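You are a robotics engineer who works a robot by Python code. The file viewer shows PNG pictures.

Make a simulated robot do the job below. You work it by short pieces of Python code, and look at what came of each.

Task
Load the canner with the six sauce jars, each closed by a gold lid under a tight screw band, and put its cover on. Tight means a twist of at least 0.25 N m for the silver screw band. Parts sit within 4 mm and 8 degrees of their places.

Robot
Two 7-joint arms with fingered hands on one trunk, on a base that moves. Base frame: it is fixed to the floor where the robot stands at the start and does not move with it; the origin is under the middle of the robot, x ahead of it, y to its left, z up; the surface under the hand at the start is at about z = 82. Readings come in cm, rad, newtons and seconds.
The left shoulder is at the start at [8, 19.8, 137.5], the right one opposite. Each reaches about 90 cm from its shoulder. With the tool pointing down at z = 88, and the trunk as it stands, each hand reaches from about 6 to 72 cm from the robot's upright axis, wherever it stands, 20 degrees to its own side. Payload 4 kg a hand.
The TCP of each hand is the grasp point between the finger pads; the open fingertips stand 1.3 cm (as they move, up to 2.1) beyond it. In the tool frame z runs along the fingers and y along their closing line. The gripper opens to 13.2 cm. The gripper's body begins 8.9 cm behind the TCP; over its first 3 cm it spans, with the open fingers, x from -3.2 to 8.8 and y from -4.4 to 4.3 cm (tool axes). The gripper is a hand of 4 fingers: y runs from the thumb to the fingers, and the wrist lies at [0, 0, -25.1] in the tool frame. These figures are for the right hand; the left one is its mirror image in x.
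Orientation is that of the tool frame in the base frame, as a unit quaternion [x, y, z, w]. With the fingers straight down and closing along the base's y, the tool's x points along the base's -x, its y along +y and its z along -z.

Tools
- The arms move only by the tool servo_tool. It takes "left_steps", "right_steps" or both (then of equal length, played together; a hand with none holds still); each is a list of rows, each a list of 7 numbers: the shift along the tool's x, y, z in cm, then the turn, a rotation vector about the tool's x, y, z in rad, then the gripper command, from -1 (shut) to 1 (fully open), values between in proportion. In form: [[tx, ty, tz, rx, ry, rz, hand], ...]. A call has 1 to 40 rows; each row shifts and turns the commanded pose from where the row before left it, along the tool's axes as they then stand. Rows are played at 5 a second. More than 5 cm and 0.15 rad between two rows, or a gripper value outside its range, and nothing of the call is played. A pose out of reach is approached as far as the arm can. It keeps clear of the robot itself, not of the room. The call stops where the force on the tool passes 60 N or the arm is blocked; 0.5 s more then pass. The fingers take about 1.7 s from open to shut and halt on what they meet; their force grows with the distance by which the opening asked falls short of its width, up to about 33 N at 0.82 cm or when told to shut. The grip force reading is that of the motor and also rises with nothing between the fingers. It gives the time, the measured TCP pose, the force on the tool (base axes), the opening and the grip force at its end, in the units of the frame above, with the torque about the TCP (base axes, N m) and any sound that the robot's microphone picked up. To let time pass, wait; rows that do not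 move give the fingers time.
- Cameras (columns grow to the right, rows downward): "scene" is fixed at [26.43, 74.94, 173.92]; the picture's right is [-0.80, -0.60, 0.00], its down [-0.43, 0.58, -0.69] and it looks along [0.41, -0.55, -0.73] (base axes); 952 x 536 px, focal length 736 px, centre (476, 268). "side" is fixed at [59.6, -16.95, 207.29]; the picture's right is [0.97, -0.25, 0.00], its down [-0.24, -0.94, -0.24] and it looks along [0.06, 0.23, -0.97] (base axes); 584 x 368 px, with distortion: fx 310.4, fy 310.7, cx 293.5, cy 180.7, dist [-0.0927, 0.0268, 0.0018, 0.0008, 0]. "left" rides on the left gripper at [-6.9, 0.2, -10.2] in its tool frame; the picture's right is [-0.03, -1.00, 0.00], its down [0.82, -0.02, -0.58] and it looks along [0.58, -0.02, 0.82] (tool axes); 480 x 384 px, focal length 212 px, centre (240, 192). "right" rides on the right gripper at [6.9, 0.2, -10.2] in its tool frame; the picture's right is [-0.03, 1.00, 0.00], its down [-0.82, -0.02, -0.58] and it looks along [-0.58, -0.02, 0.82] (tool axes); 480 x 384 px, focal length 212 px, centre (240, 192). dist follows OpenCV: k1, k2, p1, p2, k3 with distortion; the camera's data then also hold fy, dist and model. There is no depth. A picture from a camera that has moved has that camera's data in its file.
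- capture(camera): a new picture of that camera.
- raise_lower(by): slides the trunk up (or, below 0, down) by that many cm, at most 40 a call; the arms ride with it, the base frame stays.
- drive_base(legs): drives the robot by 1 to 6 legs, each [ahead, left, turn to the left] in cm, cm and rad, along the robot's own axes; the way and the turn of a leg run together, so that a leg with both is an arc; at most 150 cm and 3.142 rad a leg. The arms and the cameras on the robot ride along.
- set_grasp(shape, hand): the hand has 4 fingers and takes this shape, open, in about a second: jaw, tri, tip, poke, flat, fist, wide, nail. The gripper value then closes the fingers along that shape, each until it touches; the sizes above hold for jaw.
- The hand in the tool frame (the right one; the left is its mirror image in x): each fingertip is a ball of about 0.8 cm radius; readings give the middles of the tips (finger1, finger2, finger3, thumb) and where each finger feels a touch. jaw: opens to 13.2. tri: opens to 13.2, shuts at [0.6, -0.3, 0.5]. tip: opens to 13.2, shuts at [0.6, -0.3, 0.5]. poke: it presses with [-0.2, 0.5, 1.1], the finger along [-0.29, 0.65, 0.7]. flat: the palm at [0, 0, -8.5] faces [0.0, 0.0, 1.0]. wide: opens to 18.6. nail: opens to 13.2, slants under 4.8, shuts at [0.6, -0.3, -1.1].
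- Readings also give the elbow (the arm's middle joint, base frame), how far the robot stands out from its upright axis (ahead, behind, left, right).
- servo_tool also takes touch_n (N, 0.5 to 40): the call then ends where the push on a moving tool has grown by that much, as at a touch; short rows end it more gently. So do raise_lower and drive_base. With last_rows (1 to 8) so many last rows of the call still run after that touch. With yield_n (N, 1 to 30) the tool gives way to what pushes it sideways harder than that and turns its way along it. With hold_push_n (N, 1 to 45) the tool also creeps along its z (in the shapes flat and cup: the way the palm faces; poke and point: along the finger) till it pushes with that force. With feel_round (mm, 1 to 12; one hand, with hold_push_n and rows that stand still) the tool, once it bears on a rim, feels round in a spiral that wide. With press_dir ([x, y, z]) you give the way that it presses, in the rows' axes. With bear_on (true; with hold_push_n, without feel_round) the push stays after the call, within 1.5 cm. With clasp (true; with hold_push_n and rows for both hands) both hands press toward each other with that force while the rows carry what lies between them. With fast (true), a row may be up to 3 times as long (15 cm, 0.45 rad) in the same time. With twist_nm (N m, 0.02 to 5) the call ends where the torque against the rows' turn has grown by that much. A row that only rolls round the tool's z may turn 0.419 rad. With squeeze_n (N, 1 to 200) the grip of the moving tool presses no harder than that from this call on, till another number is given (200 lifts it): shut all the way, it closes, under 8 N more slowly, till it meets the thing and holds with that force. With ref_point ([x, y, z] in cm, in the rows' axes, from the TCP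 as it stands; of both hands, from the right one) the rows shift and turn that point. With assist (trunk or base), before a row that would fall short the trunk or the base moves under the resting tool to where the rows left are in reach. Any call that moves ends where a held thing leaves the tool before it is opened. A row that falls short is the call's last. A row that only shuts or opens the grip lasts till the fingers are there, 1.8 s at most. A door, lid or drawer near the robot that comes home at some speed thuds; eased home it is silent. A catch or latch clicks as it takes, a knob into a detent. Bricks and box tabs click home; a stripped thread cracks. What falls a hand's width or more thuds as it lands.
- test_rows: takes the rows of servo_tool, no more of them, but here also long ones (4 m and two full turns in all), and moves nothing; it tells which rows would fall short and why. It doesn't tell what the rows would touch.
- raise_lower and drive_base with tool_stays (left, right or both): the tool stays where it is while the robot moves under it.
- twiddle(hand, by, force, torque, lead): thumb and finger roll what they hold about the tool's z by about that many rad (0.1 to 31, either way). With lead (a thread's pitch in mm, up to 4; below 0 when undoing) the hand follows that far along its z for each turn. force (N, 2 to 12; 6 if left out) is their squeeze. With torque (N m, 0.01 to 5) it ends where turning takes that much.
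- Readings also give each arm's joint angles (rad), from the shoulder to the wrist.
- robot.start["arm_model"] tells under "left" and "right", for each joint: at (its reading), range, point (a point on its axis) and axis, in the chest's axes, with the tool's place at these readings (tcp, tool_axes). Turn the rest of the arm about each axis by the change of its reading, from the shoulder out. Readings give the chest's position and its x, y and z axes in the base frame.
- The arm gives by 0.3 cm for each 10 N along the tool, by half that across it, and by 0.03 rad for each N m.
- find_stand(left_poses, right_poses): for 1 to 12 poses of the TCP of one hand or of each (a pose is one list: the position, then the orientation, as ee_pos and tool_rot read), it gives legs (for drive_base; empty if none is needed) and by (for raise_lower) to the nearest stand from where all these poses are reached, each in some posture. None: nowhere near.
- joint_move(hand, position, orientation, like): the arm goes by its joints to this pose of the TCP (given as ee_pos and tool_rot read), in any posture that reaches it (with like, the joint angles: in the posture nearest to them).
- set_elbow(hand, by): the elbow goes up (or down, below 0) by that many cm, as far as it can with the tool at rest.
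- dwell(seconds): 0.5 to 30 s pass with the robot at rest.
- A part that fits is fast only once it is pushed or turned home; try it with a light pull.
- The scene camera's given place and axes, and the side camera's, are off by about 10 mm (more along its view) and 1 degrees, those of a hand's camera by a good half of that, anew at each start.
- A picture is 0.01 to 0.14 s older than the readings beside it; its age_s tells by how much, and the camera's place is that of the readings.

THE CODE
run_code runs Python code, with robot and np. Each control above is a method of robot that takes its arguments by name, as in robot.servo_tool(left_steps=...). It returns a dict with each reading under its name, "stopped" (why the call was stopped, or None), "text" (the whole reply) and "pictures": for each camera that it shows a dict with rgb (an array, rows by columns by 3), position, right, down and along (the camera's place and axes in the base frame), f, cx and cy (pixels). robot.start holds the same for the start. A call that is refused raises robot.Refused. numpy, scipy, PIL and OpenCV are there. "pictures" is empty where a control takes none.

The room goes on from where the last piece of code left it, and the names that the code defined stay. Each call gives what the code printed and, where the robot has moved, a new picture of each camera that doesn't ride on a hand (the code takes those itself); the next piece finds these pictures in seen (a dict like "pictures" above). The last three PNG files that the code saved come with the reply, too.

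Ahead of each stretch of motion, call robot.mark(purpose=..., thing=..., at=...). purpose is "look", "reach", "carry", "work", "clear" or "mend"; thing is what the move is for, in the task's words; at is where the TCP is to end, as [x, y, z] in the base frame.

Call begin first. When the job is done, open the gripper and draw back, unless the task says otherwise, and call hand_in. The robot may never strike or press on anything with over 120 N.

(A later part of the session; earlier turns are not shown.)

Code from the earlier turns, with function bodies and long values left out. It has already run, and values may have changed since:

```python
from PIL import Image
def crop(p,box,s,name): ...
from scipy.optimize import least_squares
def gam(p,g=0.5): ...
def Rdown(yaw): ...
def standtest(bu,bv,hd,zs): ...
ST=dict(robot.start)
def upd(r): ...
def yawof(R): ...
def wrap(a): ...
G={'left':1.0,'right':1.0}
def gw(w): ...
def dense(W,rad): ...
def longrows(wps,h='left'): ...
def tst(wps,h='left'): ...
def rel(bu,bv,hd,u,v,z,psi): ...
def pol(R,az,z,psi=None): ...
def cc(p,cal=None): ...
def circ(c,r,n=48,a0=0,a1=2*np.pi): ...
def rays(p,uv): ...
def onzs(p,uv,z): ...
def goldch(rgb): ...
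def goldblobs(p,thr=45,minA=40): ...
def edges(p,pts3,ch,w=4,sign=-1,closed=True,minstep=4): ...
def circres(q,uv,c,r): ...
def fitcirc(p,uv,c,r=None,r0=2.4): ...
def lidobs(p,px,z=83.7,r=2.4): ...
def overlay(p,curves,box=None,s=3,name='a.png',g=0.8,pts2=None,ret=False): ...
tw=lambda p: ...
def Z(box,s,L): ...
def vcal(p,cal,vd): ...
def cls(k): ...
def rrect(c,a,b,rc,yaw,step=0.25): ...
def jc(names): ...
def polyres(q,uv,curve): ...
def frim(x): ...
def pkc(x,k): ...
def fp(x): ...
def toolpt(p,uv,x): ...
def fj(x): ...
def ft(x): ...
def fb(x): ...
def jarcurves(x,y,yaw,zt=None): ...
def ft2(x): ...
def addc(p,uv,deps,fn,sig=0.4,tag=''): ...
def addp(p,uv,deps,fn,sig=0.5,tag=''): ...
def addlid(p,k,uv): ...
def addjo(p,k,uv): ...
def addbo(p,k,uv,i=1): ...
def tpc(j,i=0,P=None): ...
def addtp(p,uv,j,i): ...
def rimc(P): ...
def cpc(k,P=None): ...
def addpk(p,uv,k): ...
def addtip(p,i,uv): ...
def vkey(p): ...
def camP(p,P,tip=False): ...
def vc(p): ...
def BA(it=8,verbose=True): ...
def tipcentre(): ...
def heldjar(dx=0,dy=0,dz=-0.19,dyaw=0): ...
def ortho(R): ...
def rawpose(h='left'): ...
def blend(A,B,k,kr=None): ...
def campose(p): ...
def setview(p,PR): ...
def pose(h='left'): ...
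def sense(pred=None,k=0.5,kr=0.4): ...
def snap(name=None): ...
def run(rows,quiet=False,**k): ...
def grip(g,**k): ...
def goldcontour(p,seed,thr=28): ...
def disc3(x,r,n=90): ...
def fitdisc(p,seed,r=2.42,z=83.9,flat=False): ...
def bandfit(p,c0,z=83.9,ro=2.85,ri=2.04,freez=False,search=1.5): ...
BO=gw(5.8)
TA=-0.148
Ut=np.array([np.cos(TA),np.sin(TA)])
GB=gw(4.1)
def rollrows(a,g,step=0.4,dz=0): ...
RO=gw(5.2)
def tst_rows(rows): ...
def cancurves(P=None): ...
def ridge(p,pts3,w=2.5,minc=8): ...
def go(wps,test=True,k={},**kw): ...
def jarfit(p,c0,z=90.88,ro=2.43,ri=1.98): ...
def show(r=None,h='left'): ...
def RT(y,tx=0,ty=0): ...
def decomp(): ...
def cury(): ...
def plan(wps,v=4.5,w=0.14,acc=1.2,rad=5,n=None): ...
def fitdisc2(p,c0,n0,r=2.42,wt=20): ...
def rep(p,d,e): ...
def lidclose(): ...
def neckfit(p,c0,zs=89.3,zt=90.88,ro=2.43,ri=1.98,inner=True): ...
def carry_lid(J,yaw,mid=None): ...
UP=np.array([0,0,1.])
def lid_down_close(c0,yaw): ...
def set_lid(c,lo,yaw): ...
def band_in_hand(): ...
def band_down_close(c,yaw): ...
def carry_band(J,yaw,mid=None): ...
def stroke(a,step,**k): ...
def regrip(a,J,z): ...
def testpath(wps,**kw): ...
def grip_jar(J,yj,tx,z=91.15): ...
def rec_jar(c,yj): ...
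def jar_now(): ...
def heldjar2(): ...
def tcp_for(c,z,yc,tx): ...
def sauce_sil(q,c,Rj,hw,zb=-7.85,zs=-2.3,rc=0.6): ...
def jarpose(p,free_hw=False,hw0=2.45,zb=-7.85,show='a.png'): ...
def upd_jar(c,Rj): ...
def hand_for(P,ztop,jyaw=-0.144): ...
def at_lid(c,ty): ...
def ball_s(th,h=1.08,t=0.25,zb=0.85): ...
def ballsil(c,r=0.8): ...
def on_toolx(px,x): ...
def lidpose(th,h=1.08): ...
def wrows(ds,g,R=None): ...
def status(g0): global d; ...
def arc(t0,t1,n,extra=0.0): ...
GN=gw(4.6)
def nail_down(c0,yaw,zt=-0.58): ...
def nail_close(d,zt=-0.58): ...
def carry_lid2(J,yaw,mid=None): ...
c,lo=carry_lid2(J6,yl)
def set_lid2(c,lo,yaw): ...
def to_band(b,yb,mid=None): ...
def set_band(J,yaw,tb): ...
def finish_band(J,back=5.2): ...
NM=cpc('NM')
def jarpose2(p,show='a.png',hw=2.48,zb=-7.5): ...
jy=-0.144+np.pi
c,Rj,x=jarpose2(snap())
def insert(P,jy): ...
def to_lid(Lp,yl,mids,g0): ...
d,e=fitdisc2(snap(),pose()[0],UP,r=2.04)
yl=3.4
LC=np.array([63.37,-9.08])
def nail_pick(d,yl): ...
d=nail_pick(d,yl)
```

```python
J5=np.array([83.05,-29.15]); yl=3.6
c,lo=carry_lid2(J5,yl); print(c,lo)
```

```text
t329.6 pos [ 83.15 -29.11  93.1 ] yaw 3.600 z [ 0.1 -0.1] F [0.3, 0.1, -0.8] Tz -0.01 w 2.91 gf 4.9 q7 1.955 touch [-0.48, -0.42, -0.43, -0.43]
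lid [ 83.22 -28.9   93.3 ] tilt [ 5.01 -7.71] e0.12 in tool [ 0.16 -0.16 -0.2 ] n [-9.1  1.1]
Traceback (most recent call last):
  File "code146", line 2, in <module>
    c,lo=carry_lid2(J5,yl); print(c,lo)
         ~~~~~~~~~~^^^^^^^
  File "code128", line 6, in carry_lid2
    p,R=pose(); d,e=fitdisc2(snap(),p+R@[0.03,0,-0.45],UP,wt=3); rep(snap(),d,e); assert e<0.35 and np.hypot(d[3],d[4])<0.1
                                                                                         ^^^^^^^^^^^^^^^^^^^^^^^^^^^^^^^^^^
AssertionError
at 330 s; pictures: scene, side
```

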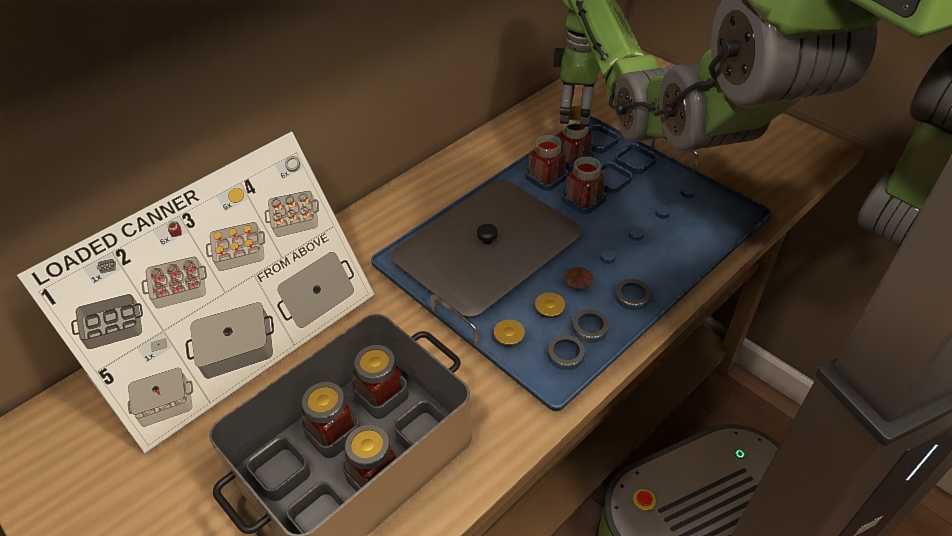

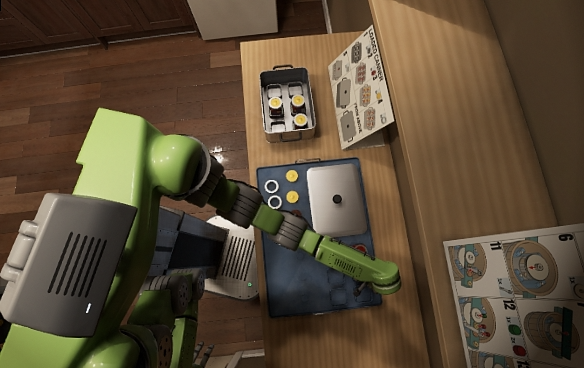

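```python
p,R=pose(); lo=np.array([0.0,-0.05,-0.46])
c,e,ee=neckfit(snap(),J5); print('neck',c,e,len(ee),'off',c-J5)
overlay(snap(),[circ(p+R@lo,2.42,80)]+jarcurves(c[0],c[1],TA,90.88),(170,70,310,230),6,'a.png',0.7,pts2=ee)
```

```text
neck [ 83.09 -29.19] 0.21701497521863553 61 off [ 0.04 -0.04]
at 330 s; pictures: a.png
```

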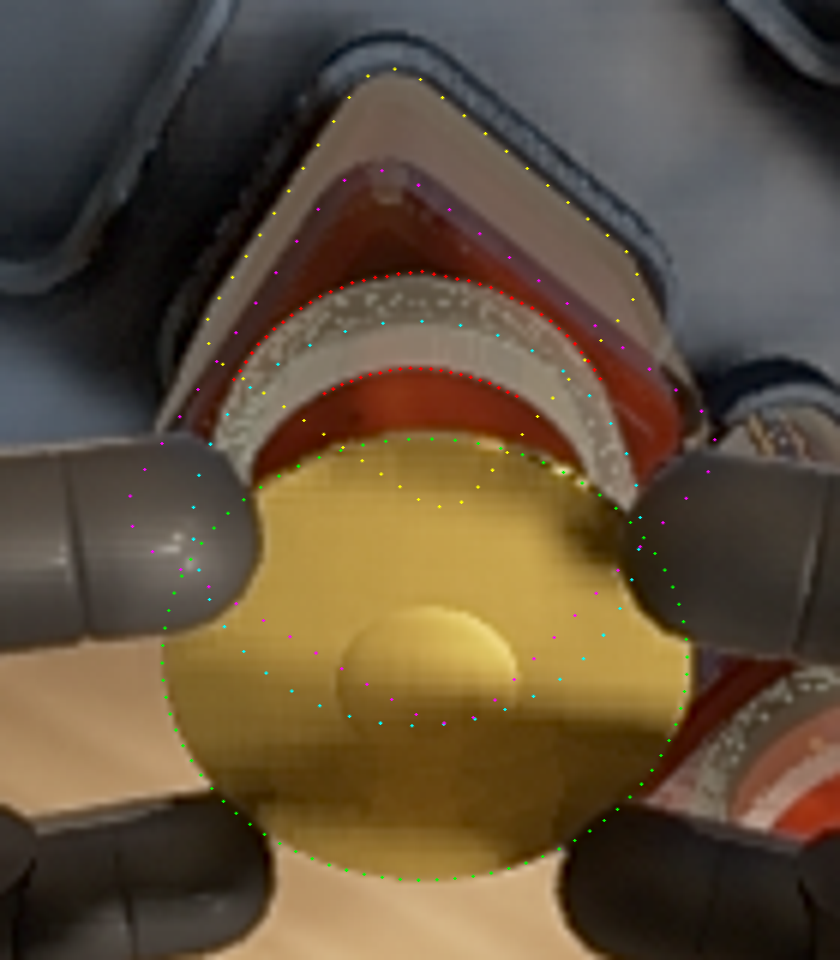

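```python
def fitdisc3(p,c0,n0,r=2.42,wt=20):
    q=vc(p); g=p['rgb'][...,1].astype(float)-p['rgb'][...,2]
    a=np.cross([0,0,1.],n0); a=a/(np.linalg.norm(a)+1e-9)*np.arccos(np.clip(n0[2],-1,1)); x=np.r_[c0,a[:2]]
    for w in (5,3,2.5):
        uv=edges(p,disc3(x,r,72),g,w,minstep=6)
        s=least_squares(lambda y:np.r_[polyres(q,uv,disc3(y,r)),(y[3:]-a[:2])*wt*0.1],x,loss='cauchy',f_scale=0.3); x=s.x
    return x,np.median(abs(s.fun))
d,e=fitdisc3(snap(),p+R@lo,UP,wt=3); rep(snap(),d,e)
def set_lid2(c,lo,yaw):
    t=c-(Rdown(yaw)@lo)[:2]
    r=go([[t[0],t[1],91.7,yaw,-1],[t[0],t[1],90.6,yaw,-1]],v=0.4,rad=0.3,k=dict(touch_n=1.5))
    p,R=pose(); l=p+R@lo
    n,e2,ee=neckfit(snap(),c,inner=False); print('neck',n,e2,'lid-neck',l[:2]-n)
    assert p[2]<91.0 and np.linalg.norm(l[:2]-n)<0.25
    robot.mark(purpose='clear',thing='gold lid, now on the jar',at=[float(t[0]),float(t[1]),94.0])
    r=grip(gw(4.6),squeeze_n=12)
    p,R=pose(); d,e=fitdisc3(snap(),np.r_[c,91.05],UP,wt=3); rep(snap(),d,e)
    n,e2,ee=neckfit(snap(),c,inner=False); print('neck',n,e2,'lid-neck',d[:2]-n)
    overlay(snap(),[disc3(d,2.42)],(130,70,350,290),4.5,'a.png',0.6,pts2=ee)
    assert np.linalg.norm(d[:2]-n)<0.22 and np.hypot(d[3],d[4])<0.06
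    return (d[:2]+n)/2
lo=np.array([-0.02,-0.05,-0.47])
J=set_lid2(c,lo,yl); print(J)
```

```text
lid [ 83.16 -28.97  93.43] tilt [ 3.64 -4.04] e0.17 in tool [ 0.07 -0.12 -0.34] n [-5.2  1.5]
t331.8 pos [ 83.19 -29.2   90.82] yaw 3.601 z [ 0.2 -0.2] F [0.4, -0.5, 1.2] Tz 0.03 w 2.63 gf 5.3 q7 2.021 touch [-0.41, -0.37, -0.31, -0.39]
   > stopped in row 7 (left hand): the force on the tool changed by as much as was asked; the commanded pose now lies on the row's line
neck [ 83.1  -29.16] 0.07025880272115079 lid-neck [0.05 0.  ]
t332.9 pos [ 83.19 -29.19  90.82] yaw 3.601 z [ 0.2 -0.3] F [-0.3, 0.5, -0.1] Tz -0.01 w 4.79 gf 0.1 q7 2.019 touch None
lid [ 83.1  -29.09  91.12] tilt [-0.7  -0.84] e0.18 in tool [-0.03 -0.13 -0.3 ] n [-0.4 -0.8]
neck [ 83.11 -29.17] 0.11814412692872013 lid-neck [-0.01  0.07]
[ 83.11 -29.13]
at 333 s; pictures: scene, side, a.png
```

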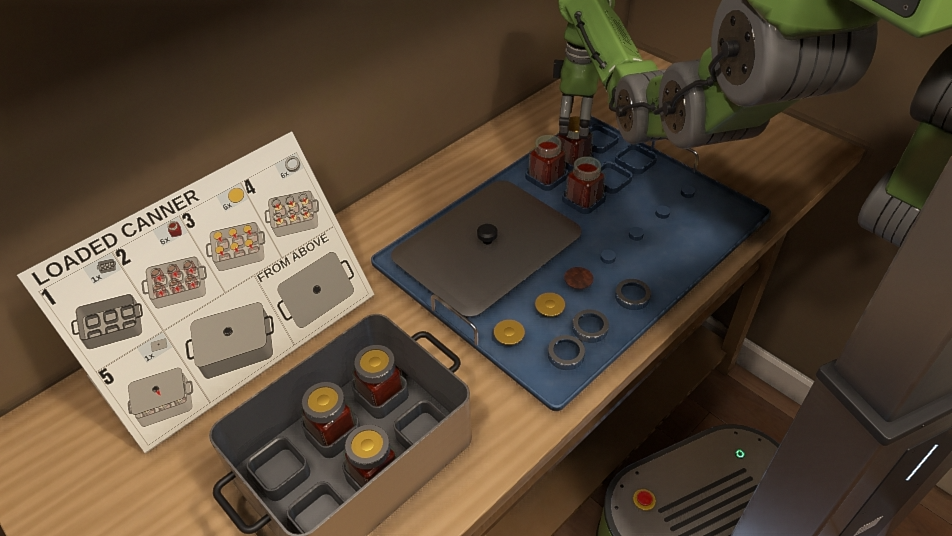

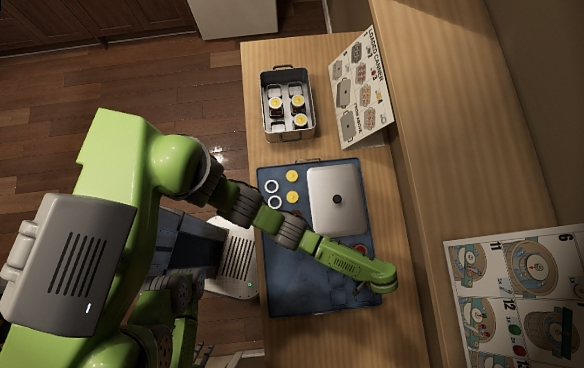

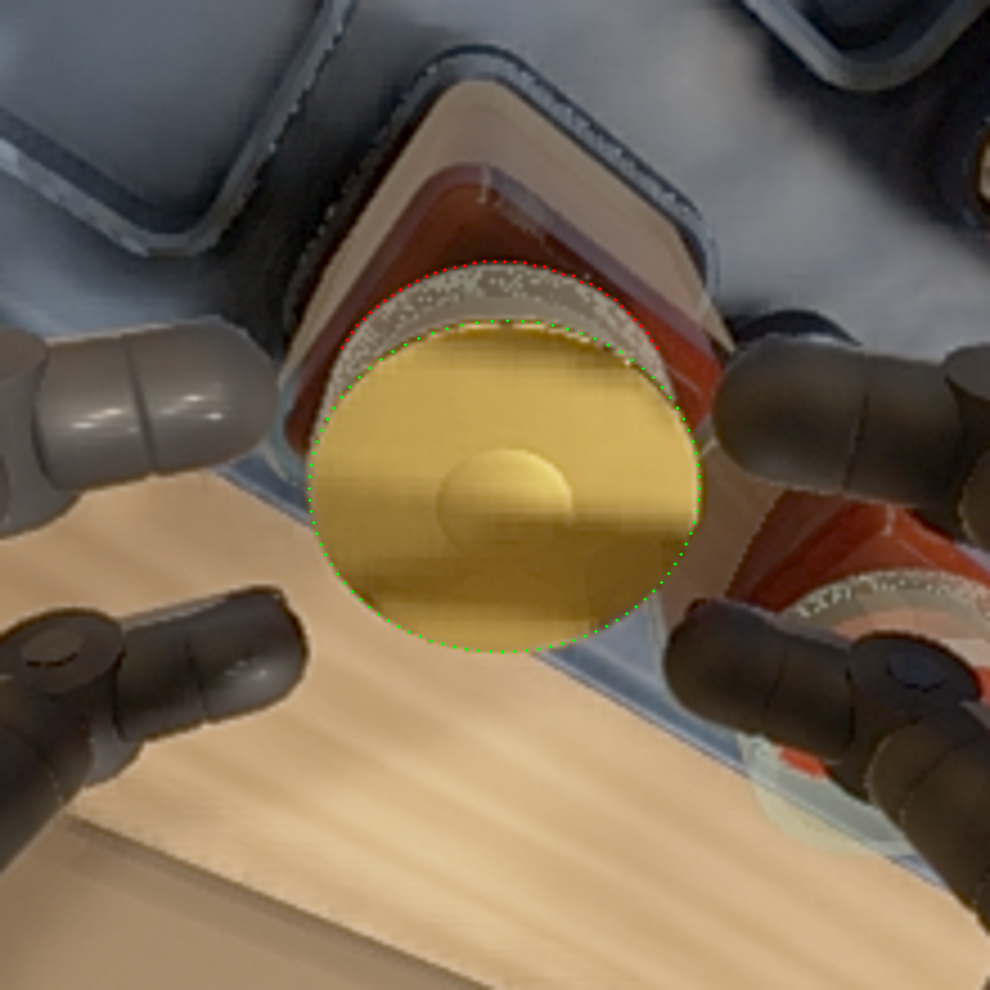

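```python
bC=np.array([55.6,-3.7]); yb=4.0; p=pose()[0]
t=testpath([[p[0],p[1],94.3,yl,GN],[*bC,92.5,yb,1.0],[*bC,91,yb,1.0],[*bC,84.15,yb,BO],[*bC,95.2,yb,GB],[*J,95.2,4.4,GB],[*J,92,4.4,GB]],rad=[2.5,1.5,0.1,0.1,5,1]); print(t)
if 'every' in t: c=to_band(bC,yb)
```

```text
every row is in reach
t336.1 pos [55.54 -3.72 91.11] yaw 3.999 z [-0.   0.1] F [0.7, 0.1, 0.1] Tz 0.0 w 12.92 gf 0.0 q7 2.056 touch None
[55.7  -3.59 83.85] 0.303624625261501
t338.6 pos [55.69 -3.56 85.99] yaw 4.002 z [-0.1  0.1] F [-0.9, 0.0, -0.5] Tz 0.03 w 6.12 gf 3.0 q7 2.248 touch None
[55.64 -3.61 83.85] 0.21450251668718262 60 48
at 339 s; pictures: scene, side, a.png
```

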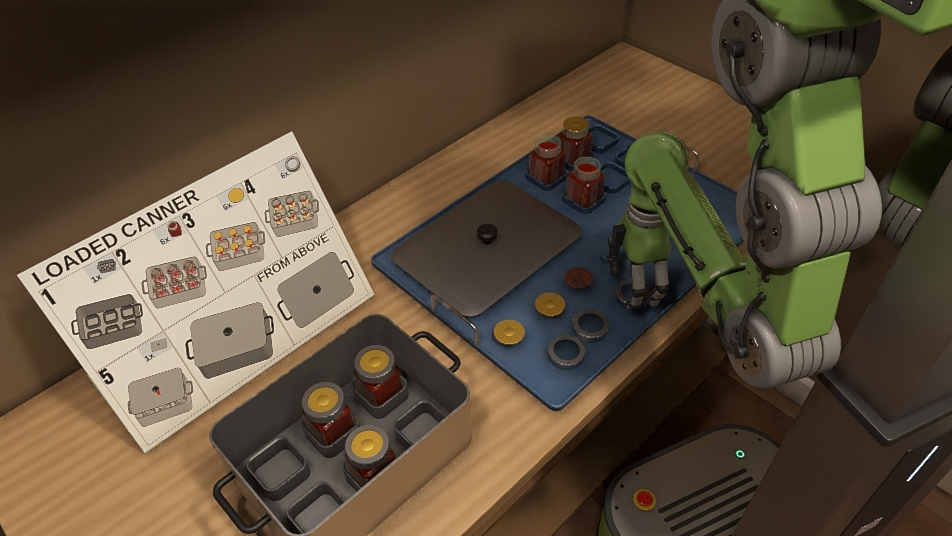

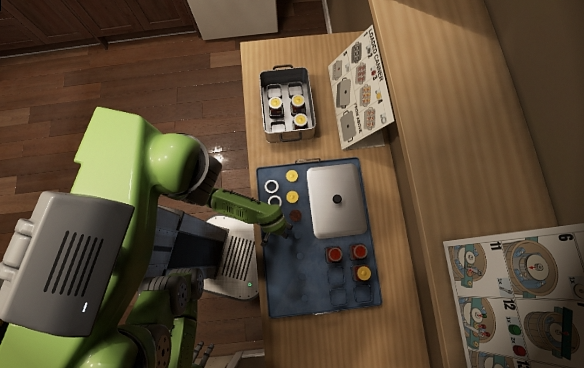

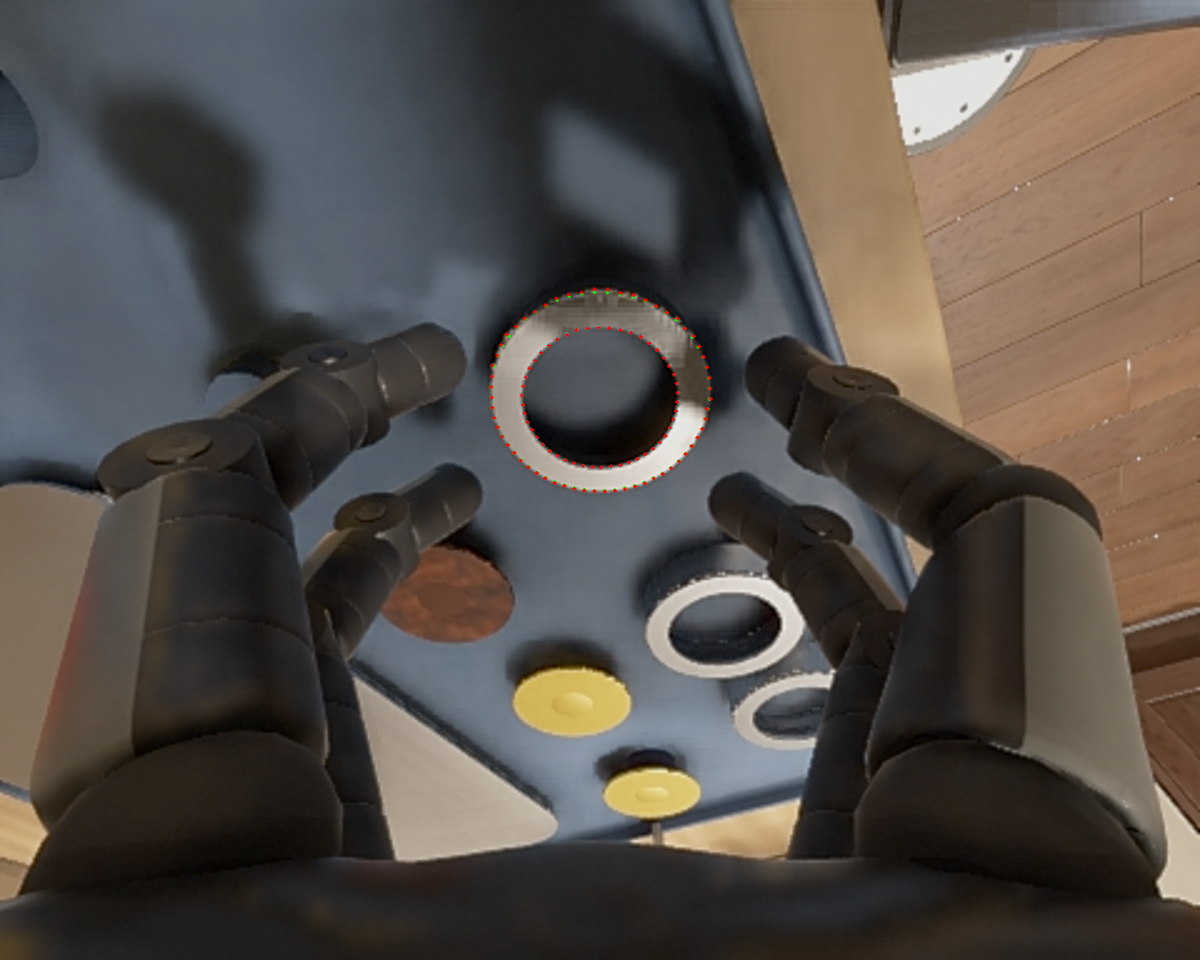

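```python
(t,e),r=band_down_close(c,yb)
assert sum(x is not None for x in r['left_touch'])==4 and 4.1<r['left_width']<4.6
yw=4.4
tb,c=carry_band(J,yw); p,R=pose(); print('band-neck',(p+R@tb)[:2]-c)
```

```text
t339.7 pos [55.62 -3.57 84.15] yaw 4.002 z [ 0.  -0.1] F [0.5, 0.2, -0.1] Tz -0.01 w 5.53 gf 0.1 q7 2.314 touch None
t341.2 pos [55.61 -3.55 84.16] yaw 4.002 z [ 0.  -0.2] F [0.0, -0.4, -0.2] Tz 0.0 w 4.29 gf 7.3 q7 2.314 touch [0.49, 0.53, 0.43, 0.46]
band in tool [ 0.   -0.01  0.25] e 0.27
t345.0 pos [ 83.14 -29.28  93.85] yaw 4.401 z [-0.2 -0.1] F [0.1, -0.4, -0.8] Tz 0.0 w 4.34 gf 7.6 q7 2.742 touch [0.48, 0.33, 0.43, 0.39]
band in tool [ 0.03 -0.04  0.27] e 0.19
neck [ 83.14 -29.08] 0.16 38 off [0.04 0.05]
band-neck [-0.04 -0.15]
at 345 s; pictures: scene, side, a.png
```

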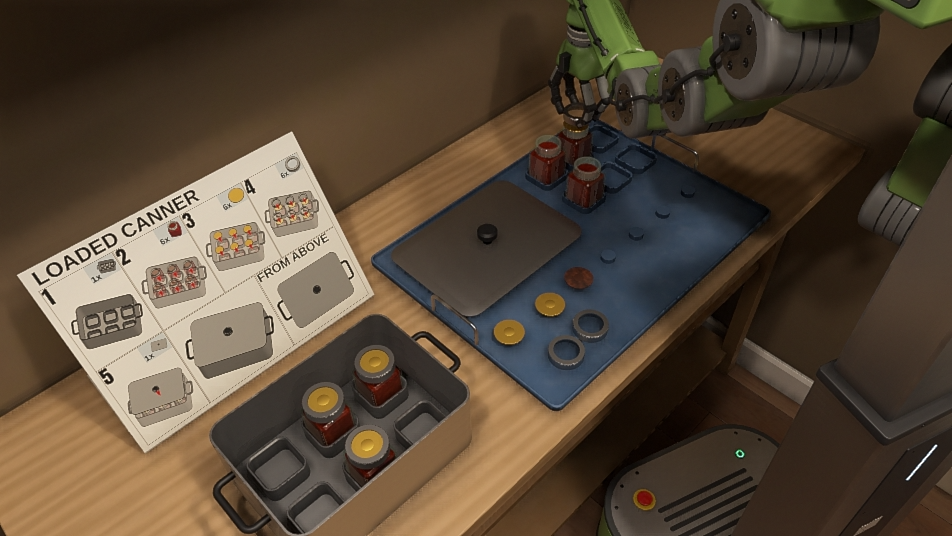

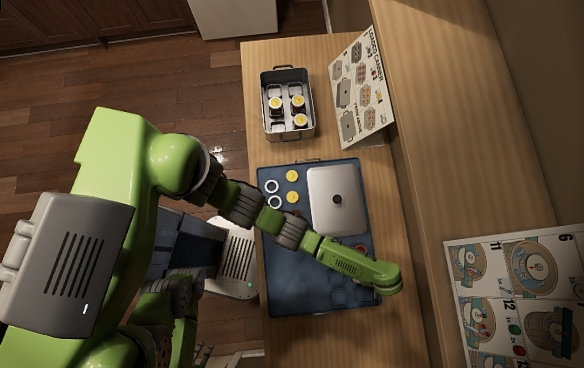

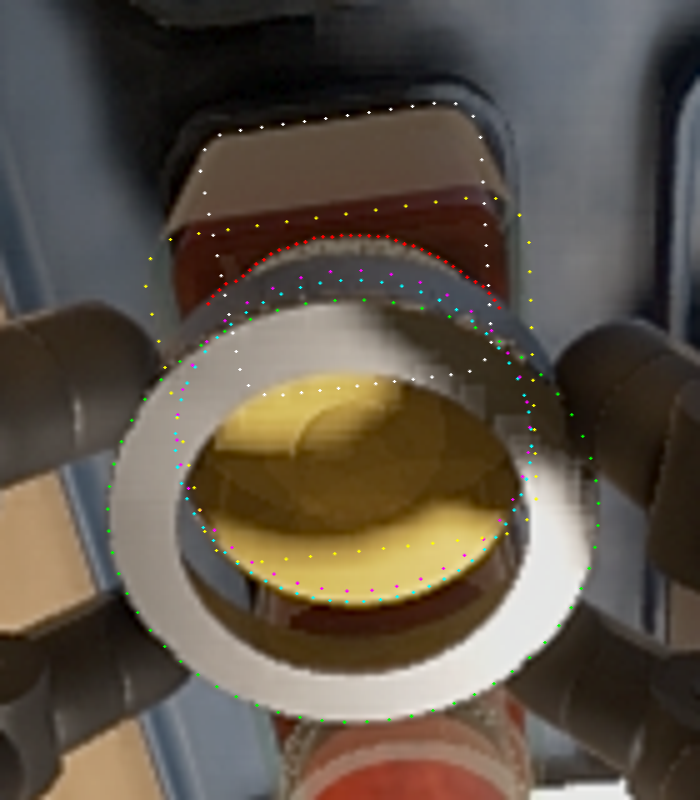

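```python
def lid_through(c0,z=91.1):
    pic=snap(); q=vc(pic); g=pic['rgb'][...,1].astype(float)-pic['rgb'][...,2]; c0=np.array(c0[:2])
    cam=(q['position'][:2]-c0); cam/=np.linalg.norm(cam)
    for wd in (3,2):
        ee=edges(pic,circ([*c0,z],2.42,160),g,wd,minstep=6); w=onzs(q,ee,z)[:,:2]; m=((w-c0)@cam<-1.5)
        s=least_squares(lambda x:np.linalg.norm(w[m]-x,axis=1)-2.42,c0,loss='cauchy',f_scale=0.03); c0=s.x
    print('lid far edge',c0,m.sum(),'%.3f'%np.median(abs(s.fun))); return c0,ee[m]
def band_off(c0,tb):
    p,R=pose(); cl,ee=lid_through(c0); b=(p+R@tb)[:2]; print('lid-band',cl-b,'in tool',(R.T@np.r_[cl-b,0])[:2])
    overlay(snap(),[circ(p+R@tb,2.85,60),circ([*cl,91.15],0.85,30)],(170,70,310,230),5,'a.png',0.6,pts2=ee)
    return cl,cl-b
cl,o=band_off(c,tb)
o=np.r_[o,0]
r=run(wrows([o*0.8-0.15*UP,o*0.2-0.35*UP,-0.3*UP],GB))
cl,o=band_off(cl,tb)
```

```text
lid far edge [ 83.14 -28.96] 46 0.006
lid-band [0.04 0.28] in tool [ 0.28 -0.05]
t346.6 pos [ 83.23 -28.97  93.05] yaw 4.401 z [-0.3 -0.2] F [0.2, -0.4, -0.6] Tz -0.02 w 4.34 gf 7.9 q7 2.752 touch [0.55, 0.45, 0.44, 0.33]
lid far edge [ 83.1  -28.98] 1 0.000
lid-band [-0.1  -0.05] in tool [-0.07 -0.08]
at 347 s; pictures: scene, side, a.png
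```

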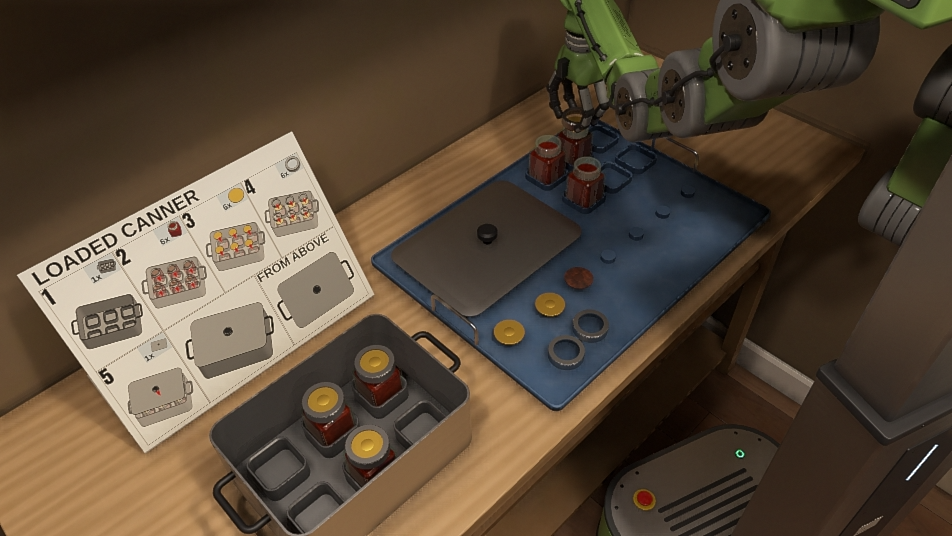

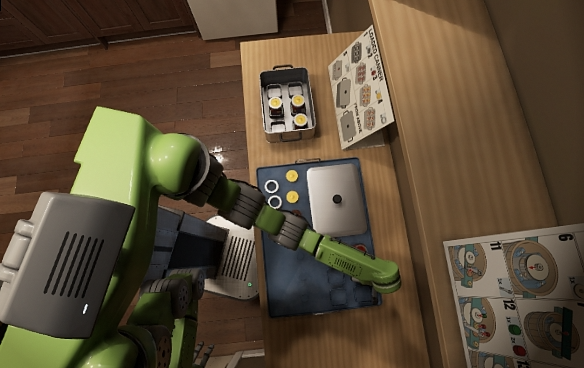

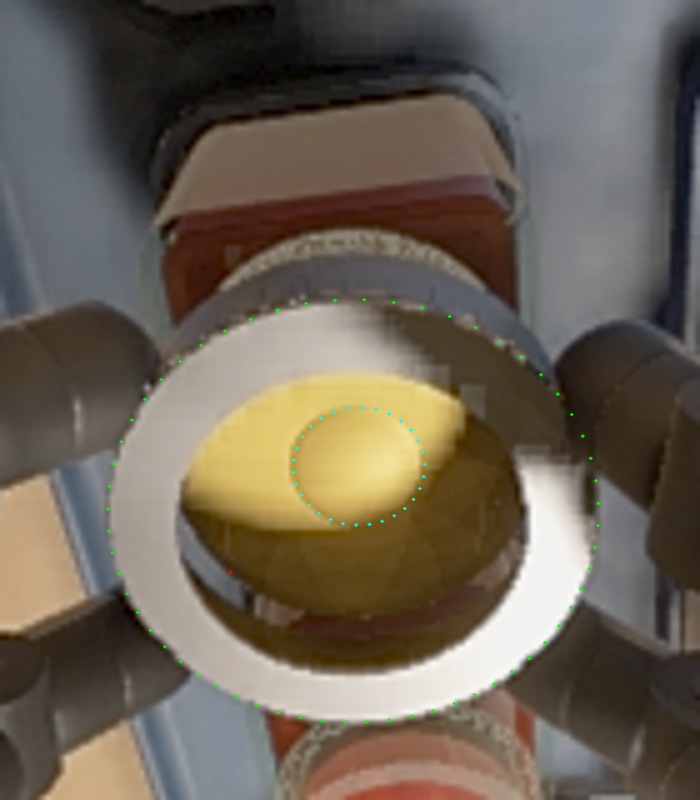

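```python
def band_on(o):
    o=np.r_[o,0]; z=pose()[0][2]; n=int(np.ceil((z-91.8)/0.25))
    r=run(wrows([o-0.1*UP]+[-0.25*UP]*n,GB),touch_n=3)
    assert pose()[0][2]<92.27,'band high'
    J=pose()[0][:2].copy()
    robot.mark(purpose='work',thing='silver screw band, screwed on clockwise',at=[float(J[0]),float(J[1]),91.4])
    a=min(5.7,ST['left_joint angles'][6]+2.75); t=tst_rows([[0,0,0,0,0,a/28,-1]]*28); assert 'every' in t,t
    r=stroke(a,0.2,hold_push_n=3,twist_nm=0.18,squeeze_n=9); tb,e=band_in_hand()
    crop(gam(snap(),0.7),(110,40,370,280),4,'b.png')
    p,R=pose(); return (p+R@tb)[:2]
J=band_on(np.array([-0.07,-0.05])); print(J)
```

```text
t348.5 pos [ 83.2  -29.09  92.06] yaw 4.400 z [-0.3 -0.5] F [-0.3, 0.8, -0.1] Tz 0.03 w 4.36 gf 7.8 q7 2.784 touch [0.47, 0.37, 0.38, 0.34]
   > stopped in row 7 (left hand): the force on the tool changed by as much as was asked; the commanded pose now lies on the row's line
t354.6 pos [ 83.06 -29.    91.62] yaw -1.132 z [-0.3 -0. ] F [-1.1, 0.8, 2.3] Tz -0.01 w 4.28 gf 9.0 q7 -2.677 touch [0.48, 0.38, 0.39, 0.54]
turned 5.46 dz -0.44 None [0.02, 0.01, -0.01]
band in tool [-0.01 -0.04  0.18] e 0.21
[ 83.03 -29.03]
at 355 s; pictures: scene, side, b.png
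```

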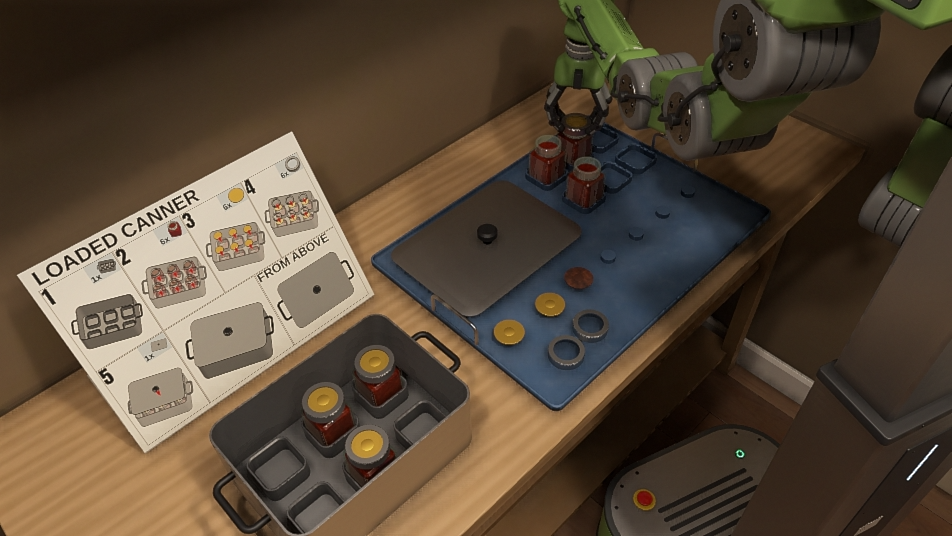

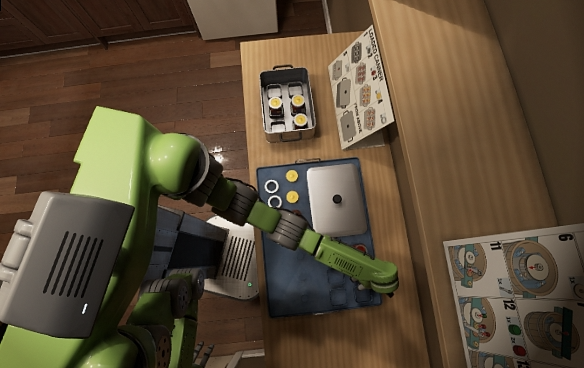

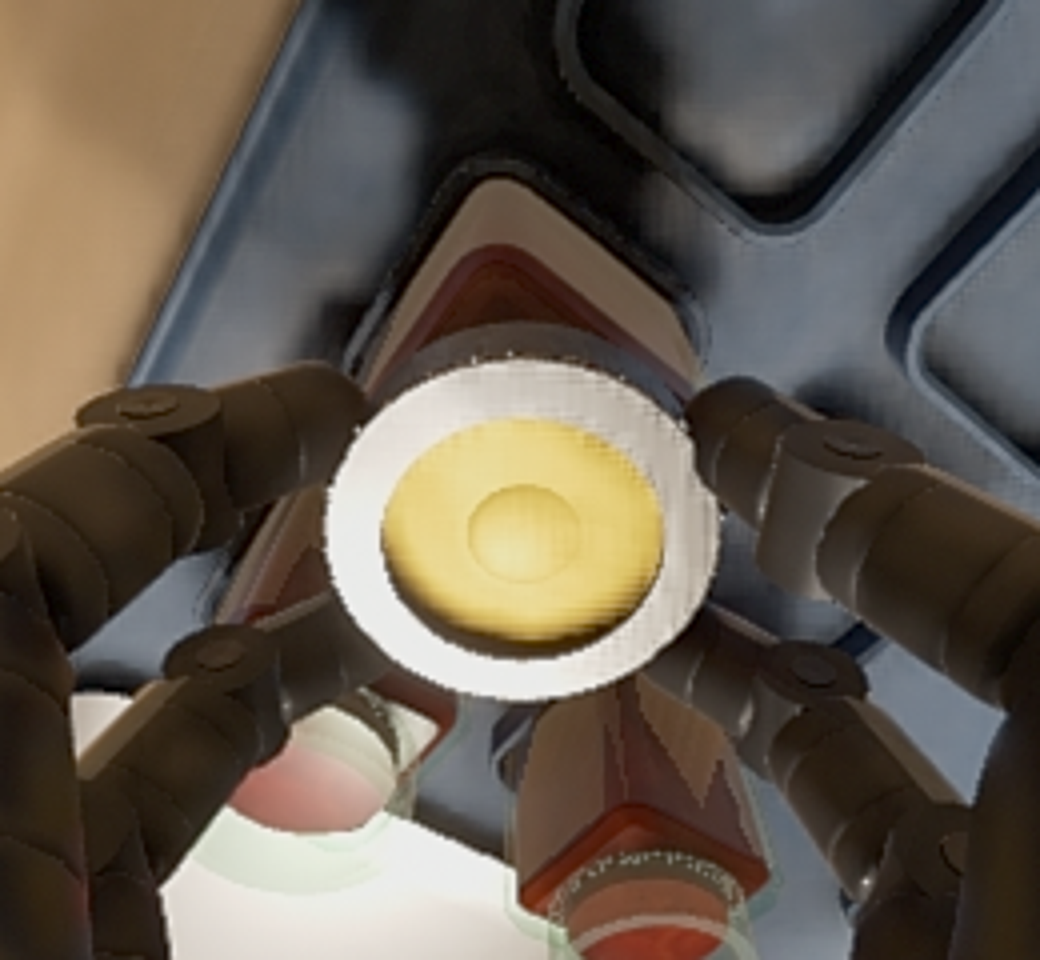

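```python
d=finish_band(J,5.3)
```

```text
t359.2 pos [ 83.09 -29.02  91.4 ] yaw 4.167 z [-0.2 -0. ] F [0.1, 0.2, 0.2] Tz 0.04 w 5.13 gf 0.1 q7 2.573 touch None
t360.1 pos [ 83.11 -29.01  91.38] yaw 4.167 z [-0.3  0.1] F [-1.1, -1.5, -0.4] Tz -0.02 w 3.91 gf 12.6 q7 2.573 touch [0.58, 0.58, 0.53, 0.62]
t367.9 pos [ 82.97 -29.07  90.98] yaw -0.065 z [-0.5 -0.6] F [-2.4, -1.0, 0.4] Tz 0.02 w 3.84 gf 16.1 q7 -1.604 touch [0.47, 0.48, 0.6, 0.53]
   > stopped in row 37 (left hand): the torque grew by the amount asked; the commanded pose is now the measured one
turned 4.18 dz -0.39 stopped in row 37 (left hand): the torque grew by the amount asked; the commanded pose is now the measured one [-0.02, -0.01, 0.02]
t369.4 pos [ 82.93 -29.11  90.95] yaw -0.118 z [-0.6 -0.4] F [-0.8, -0.5, 0.7] Tz 0.27 w 3.85 gf 19.8 q7 -1.655 touch [0.48, 0.54, 0.55, 0.5]
   > stopped in row 5 (left hand): the torque grew by the amount asked; the commanded pose is now the measured one
stopped in row 5 (left hand): the torque grew by the amount asked; the commanded pose is now the measured one 0.053 [-0.03, -0.01, 0.27]
lid [ 82.94 -29.08  90.98] tilt [-0.56 -0.67] e0.09 in tool [ 0.    0.03 -0.03] n [1.1 0.2]
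at 369 s; pictures: scene, side, a.png
```

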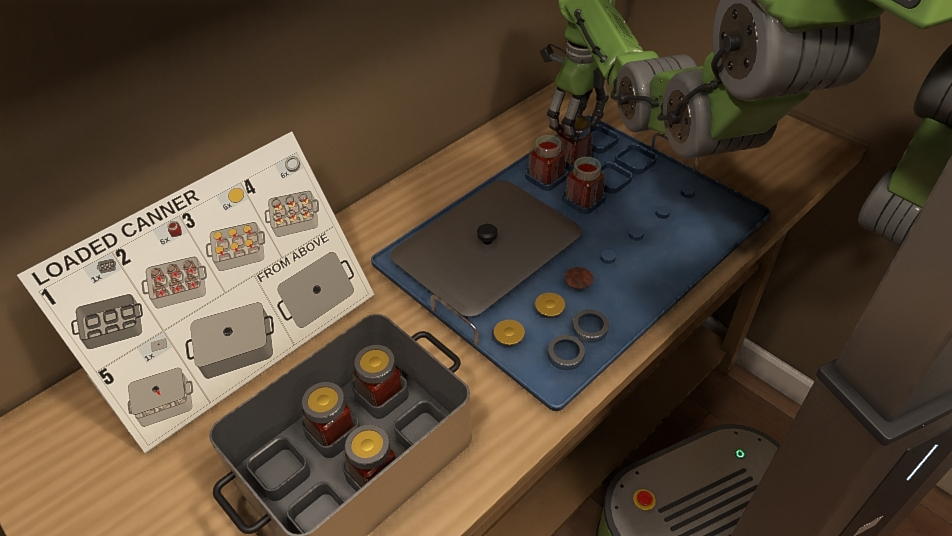

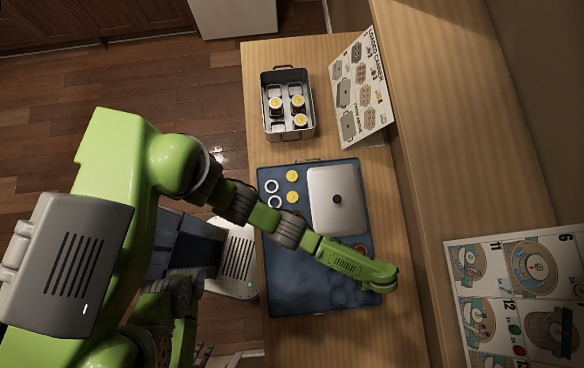

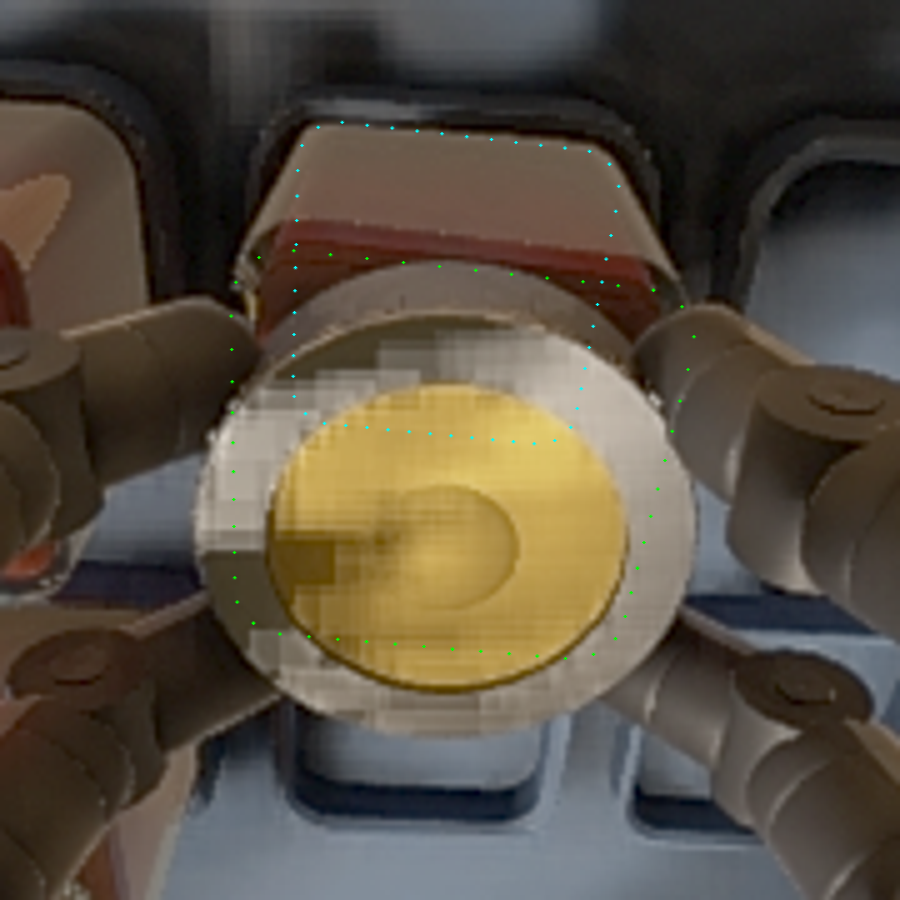

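```python
J=np.array([82.96,-29.08]); NR=cpc('NR'); tx=-0.135; print(NR)
t=testpath([[*J,91.05,1.38,RO,tx,0],[*J,103.3,1.38,-1,tx,0],[79,8,103.4,1.42,-1,tx,0],[NR[0],NR[1],103.3,1.426,-1,tx,0],[NR[0],NR[1],91.0,1.426,-1,tx,0]],rad=[0.1,3,14,1]); print(t)
assert 'every' in t
d=grip_jar(J,1.38,tx,91.05)
overlay(snap(),[disc3(d,2.04)]+jarcurves(d[0],d[1],-0.19,90.88)[1:],(110,40,370,280),4,'a.png',0.6)
```

```text
[66.76 36.78 85.37]
every row is in reach
t373.5 pos [ 82.97 -29.09  91.1 ] yaw 1.378 z [-13.1   2.5] F [0.9, 0.5, -0.5] Tz 0.0 w 5.28 gf 0.0 q7 -0.216 touch None
lid [ 82.98 -29.34  91.09] tilt [ 1.66 -0.  ] e0.08 in tool [ 0.24 -0.05  0.  ] n [1.7 7.3]
t374.4 pos [ 82.97 -29.11  91.14] yaw 1.377 z [-13.1   2.5] F [1.9, -0.1, -0.8] Tz 0.03 w 4.41 gf 15.6 q7 -0.215 touch [0.5, 0.32, 0.64, 0.58]
lid [ 83.02 -29.28  91.1 ] tilt [ 1.73 -0.  ] e0.08 in tool [ 0.16 -0.09  0.03] n [1.7 7.3]
at 374 s; pictures: scene, side, a.png
```

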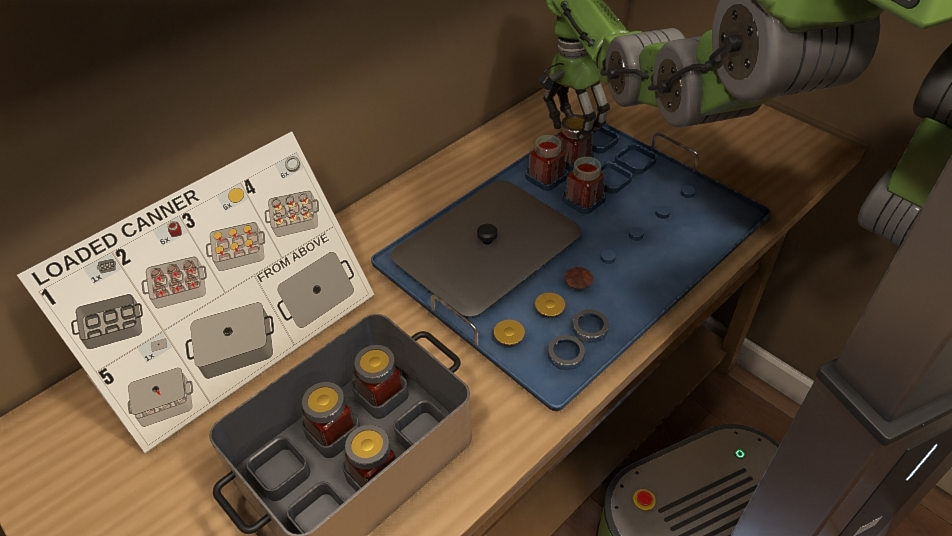

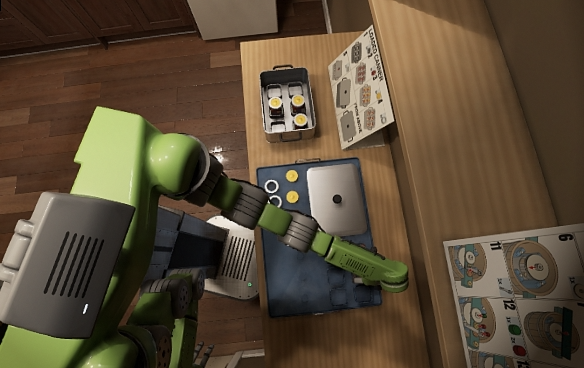

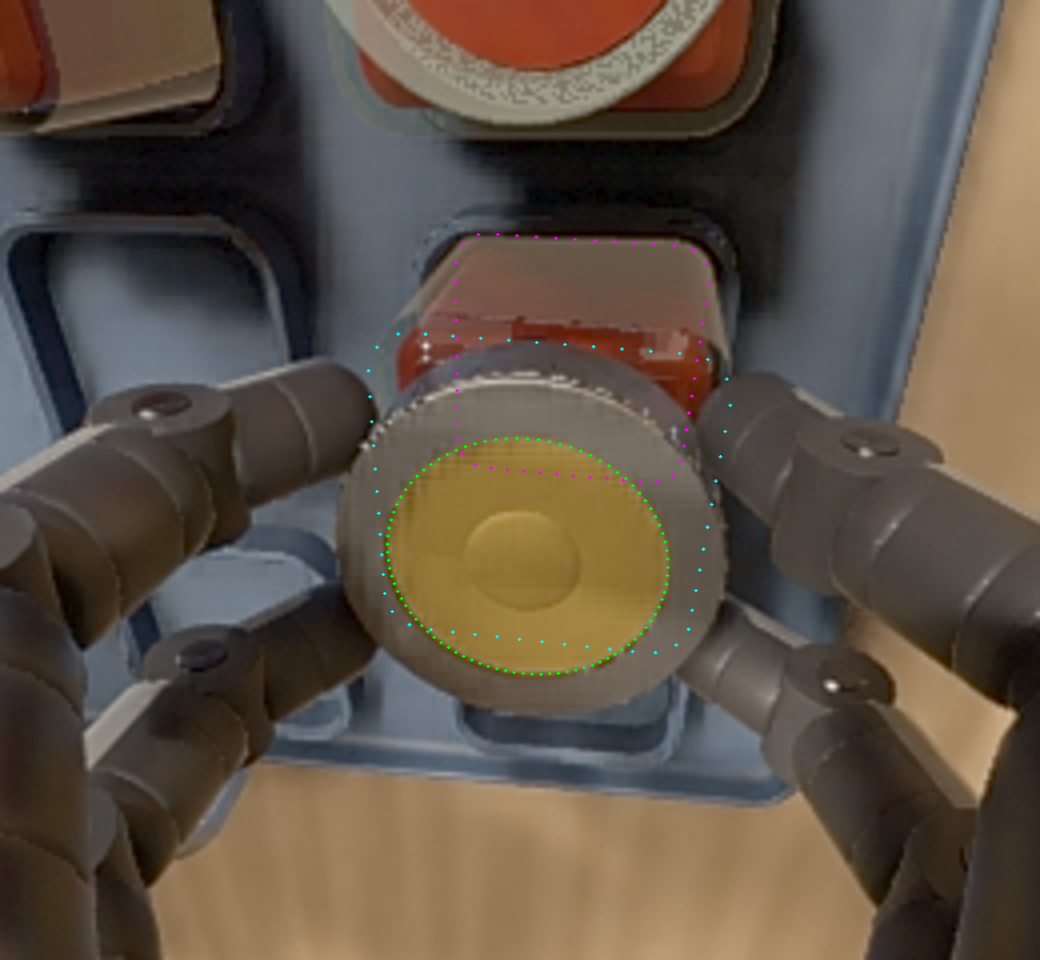

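```python
def carry_jar(P,jy0,tx,mid):
    rec_jar(d[:2],jy0); y=cury(); yc=y+(-0.144-jy0)
    t=tcp_for(P,103.0,yc,tx); p=pose()[0]
    robot.mark(purpose='carry',thing='closed sauce jar into the canner',at=[float(t[0]),float(t[1]),91.1])
    r=go([[p[0],p[1],93.2,y,-1,tx,0],[p[0],p[1],103.3,y,-1,tx,0],[*mid,103.4,yc,-1,tx,0],[t[0],t[1],t[2],yc,-1,tx,0]],v=4.1,acc=0.6,rad=[0.5,3,14])
    c,Rj,x=jarpose2(snap()); upd_jar(c,Rj); print(P)
    a=overlay(snap(),heldjar2()+cancurves(),(70,0,410,290),3.2,g=0.6,ret=True); Image.fromarray(a).save('b.png')
carry_jar(NR,-0.172,tx,[79,8])
```

```text
t381.1 pos [ 66.73  36.93 103.25] yaw 1.404 z [-13.4   2.2] F [0.3, -0.5, -2.8] Tz 0.03 w 4.16 gf 15.8 q7 -2.115 touch [0.37, 0.42, 0.52, 0.47]
roll -0.026 dyaw -0.038 pitch -0.005 e 0.16 n 60 axis [  2.8  -0.9 100. ] yaw -0.183 top [ 66.73  36.79 103.01] bottom [66.5  36.87 94.76]
[66.76 36.78 85.37]
at 381 s; pictures: scene, side, a.png, b.png
```

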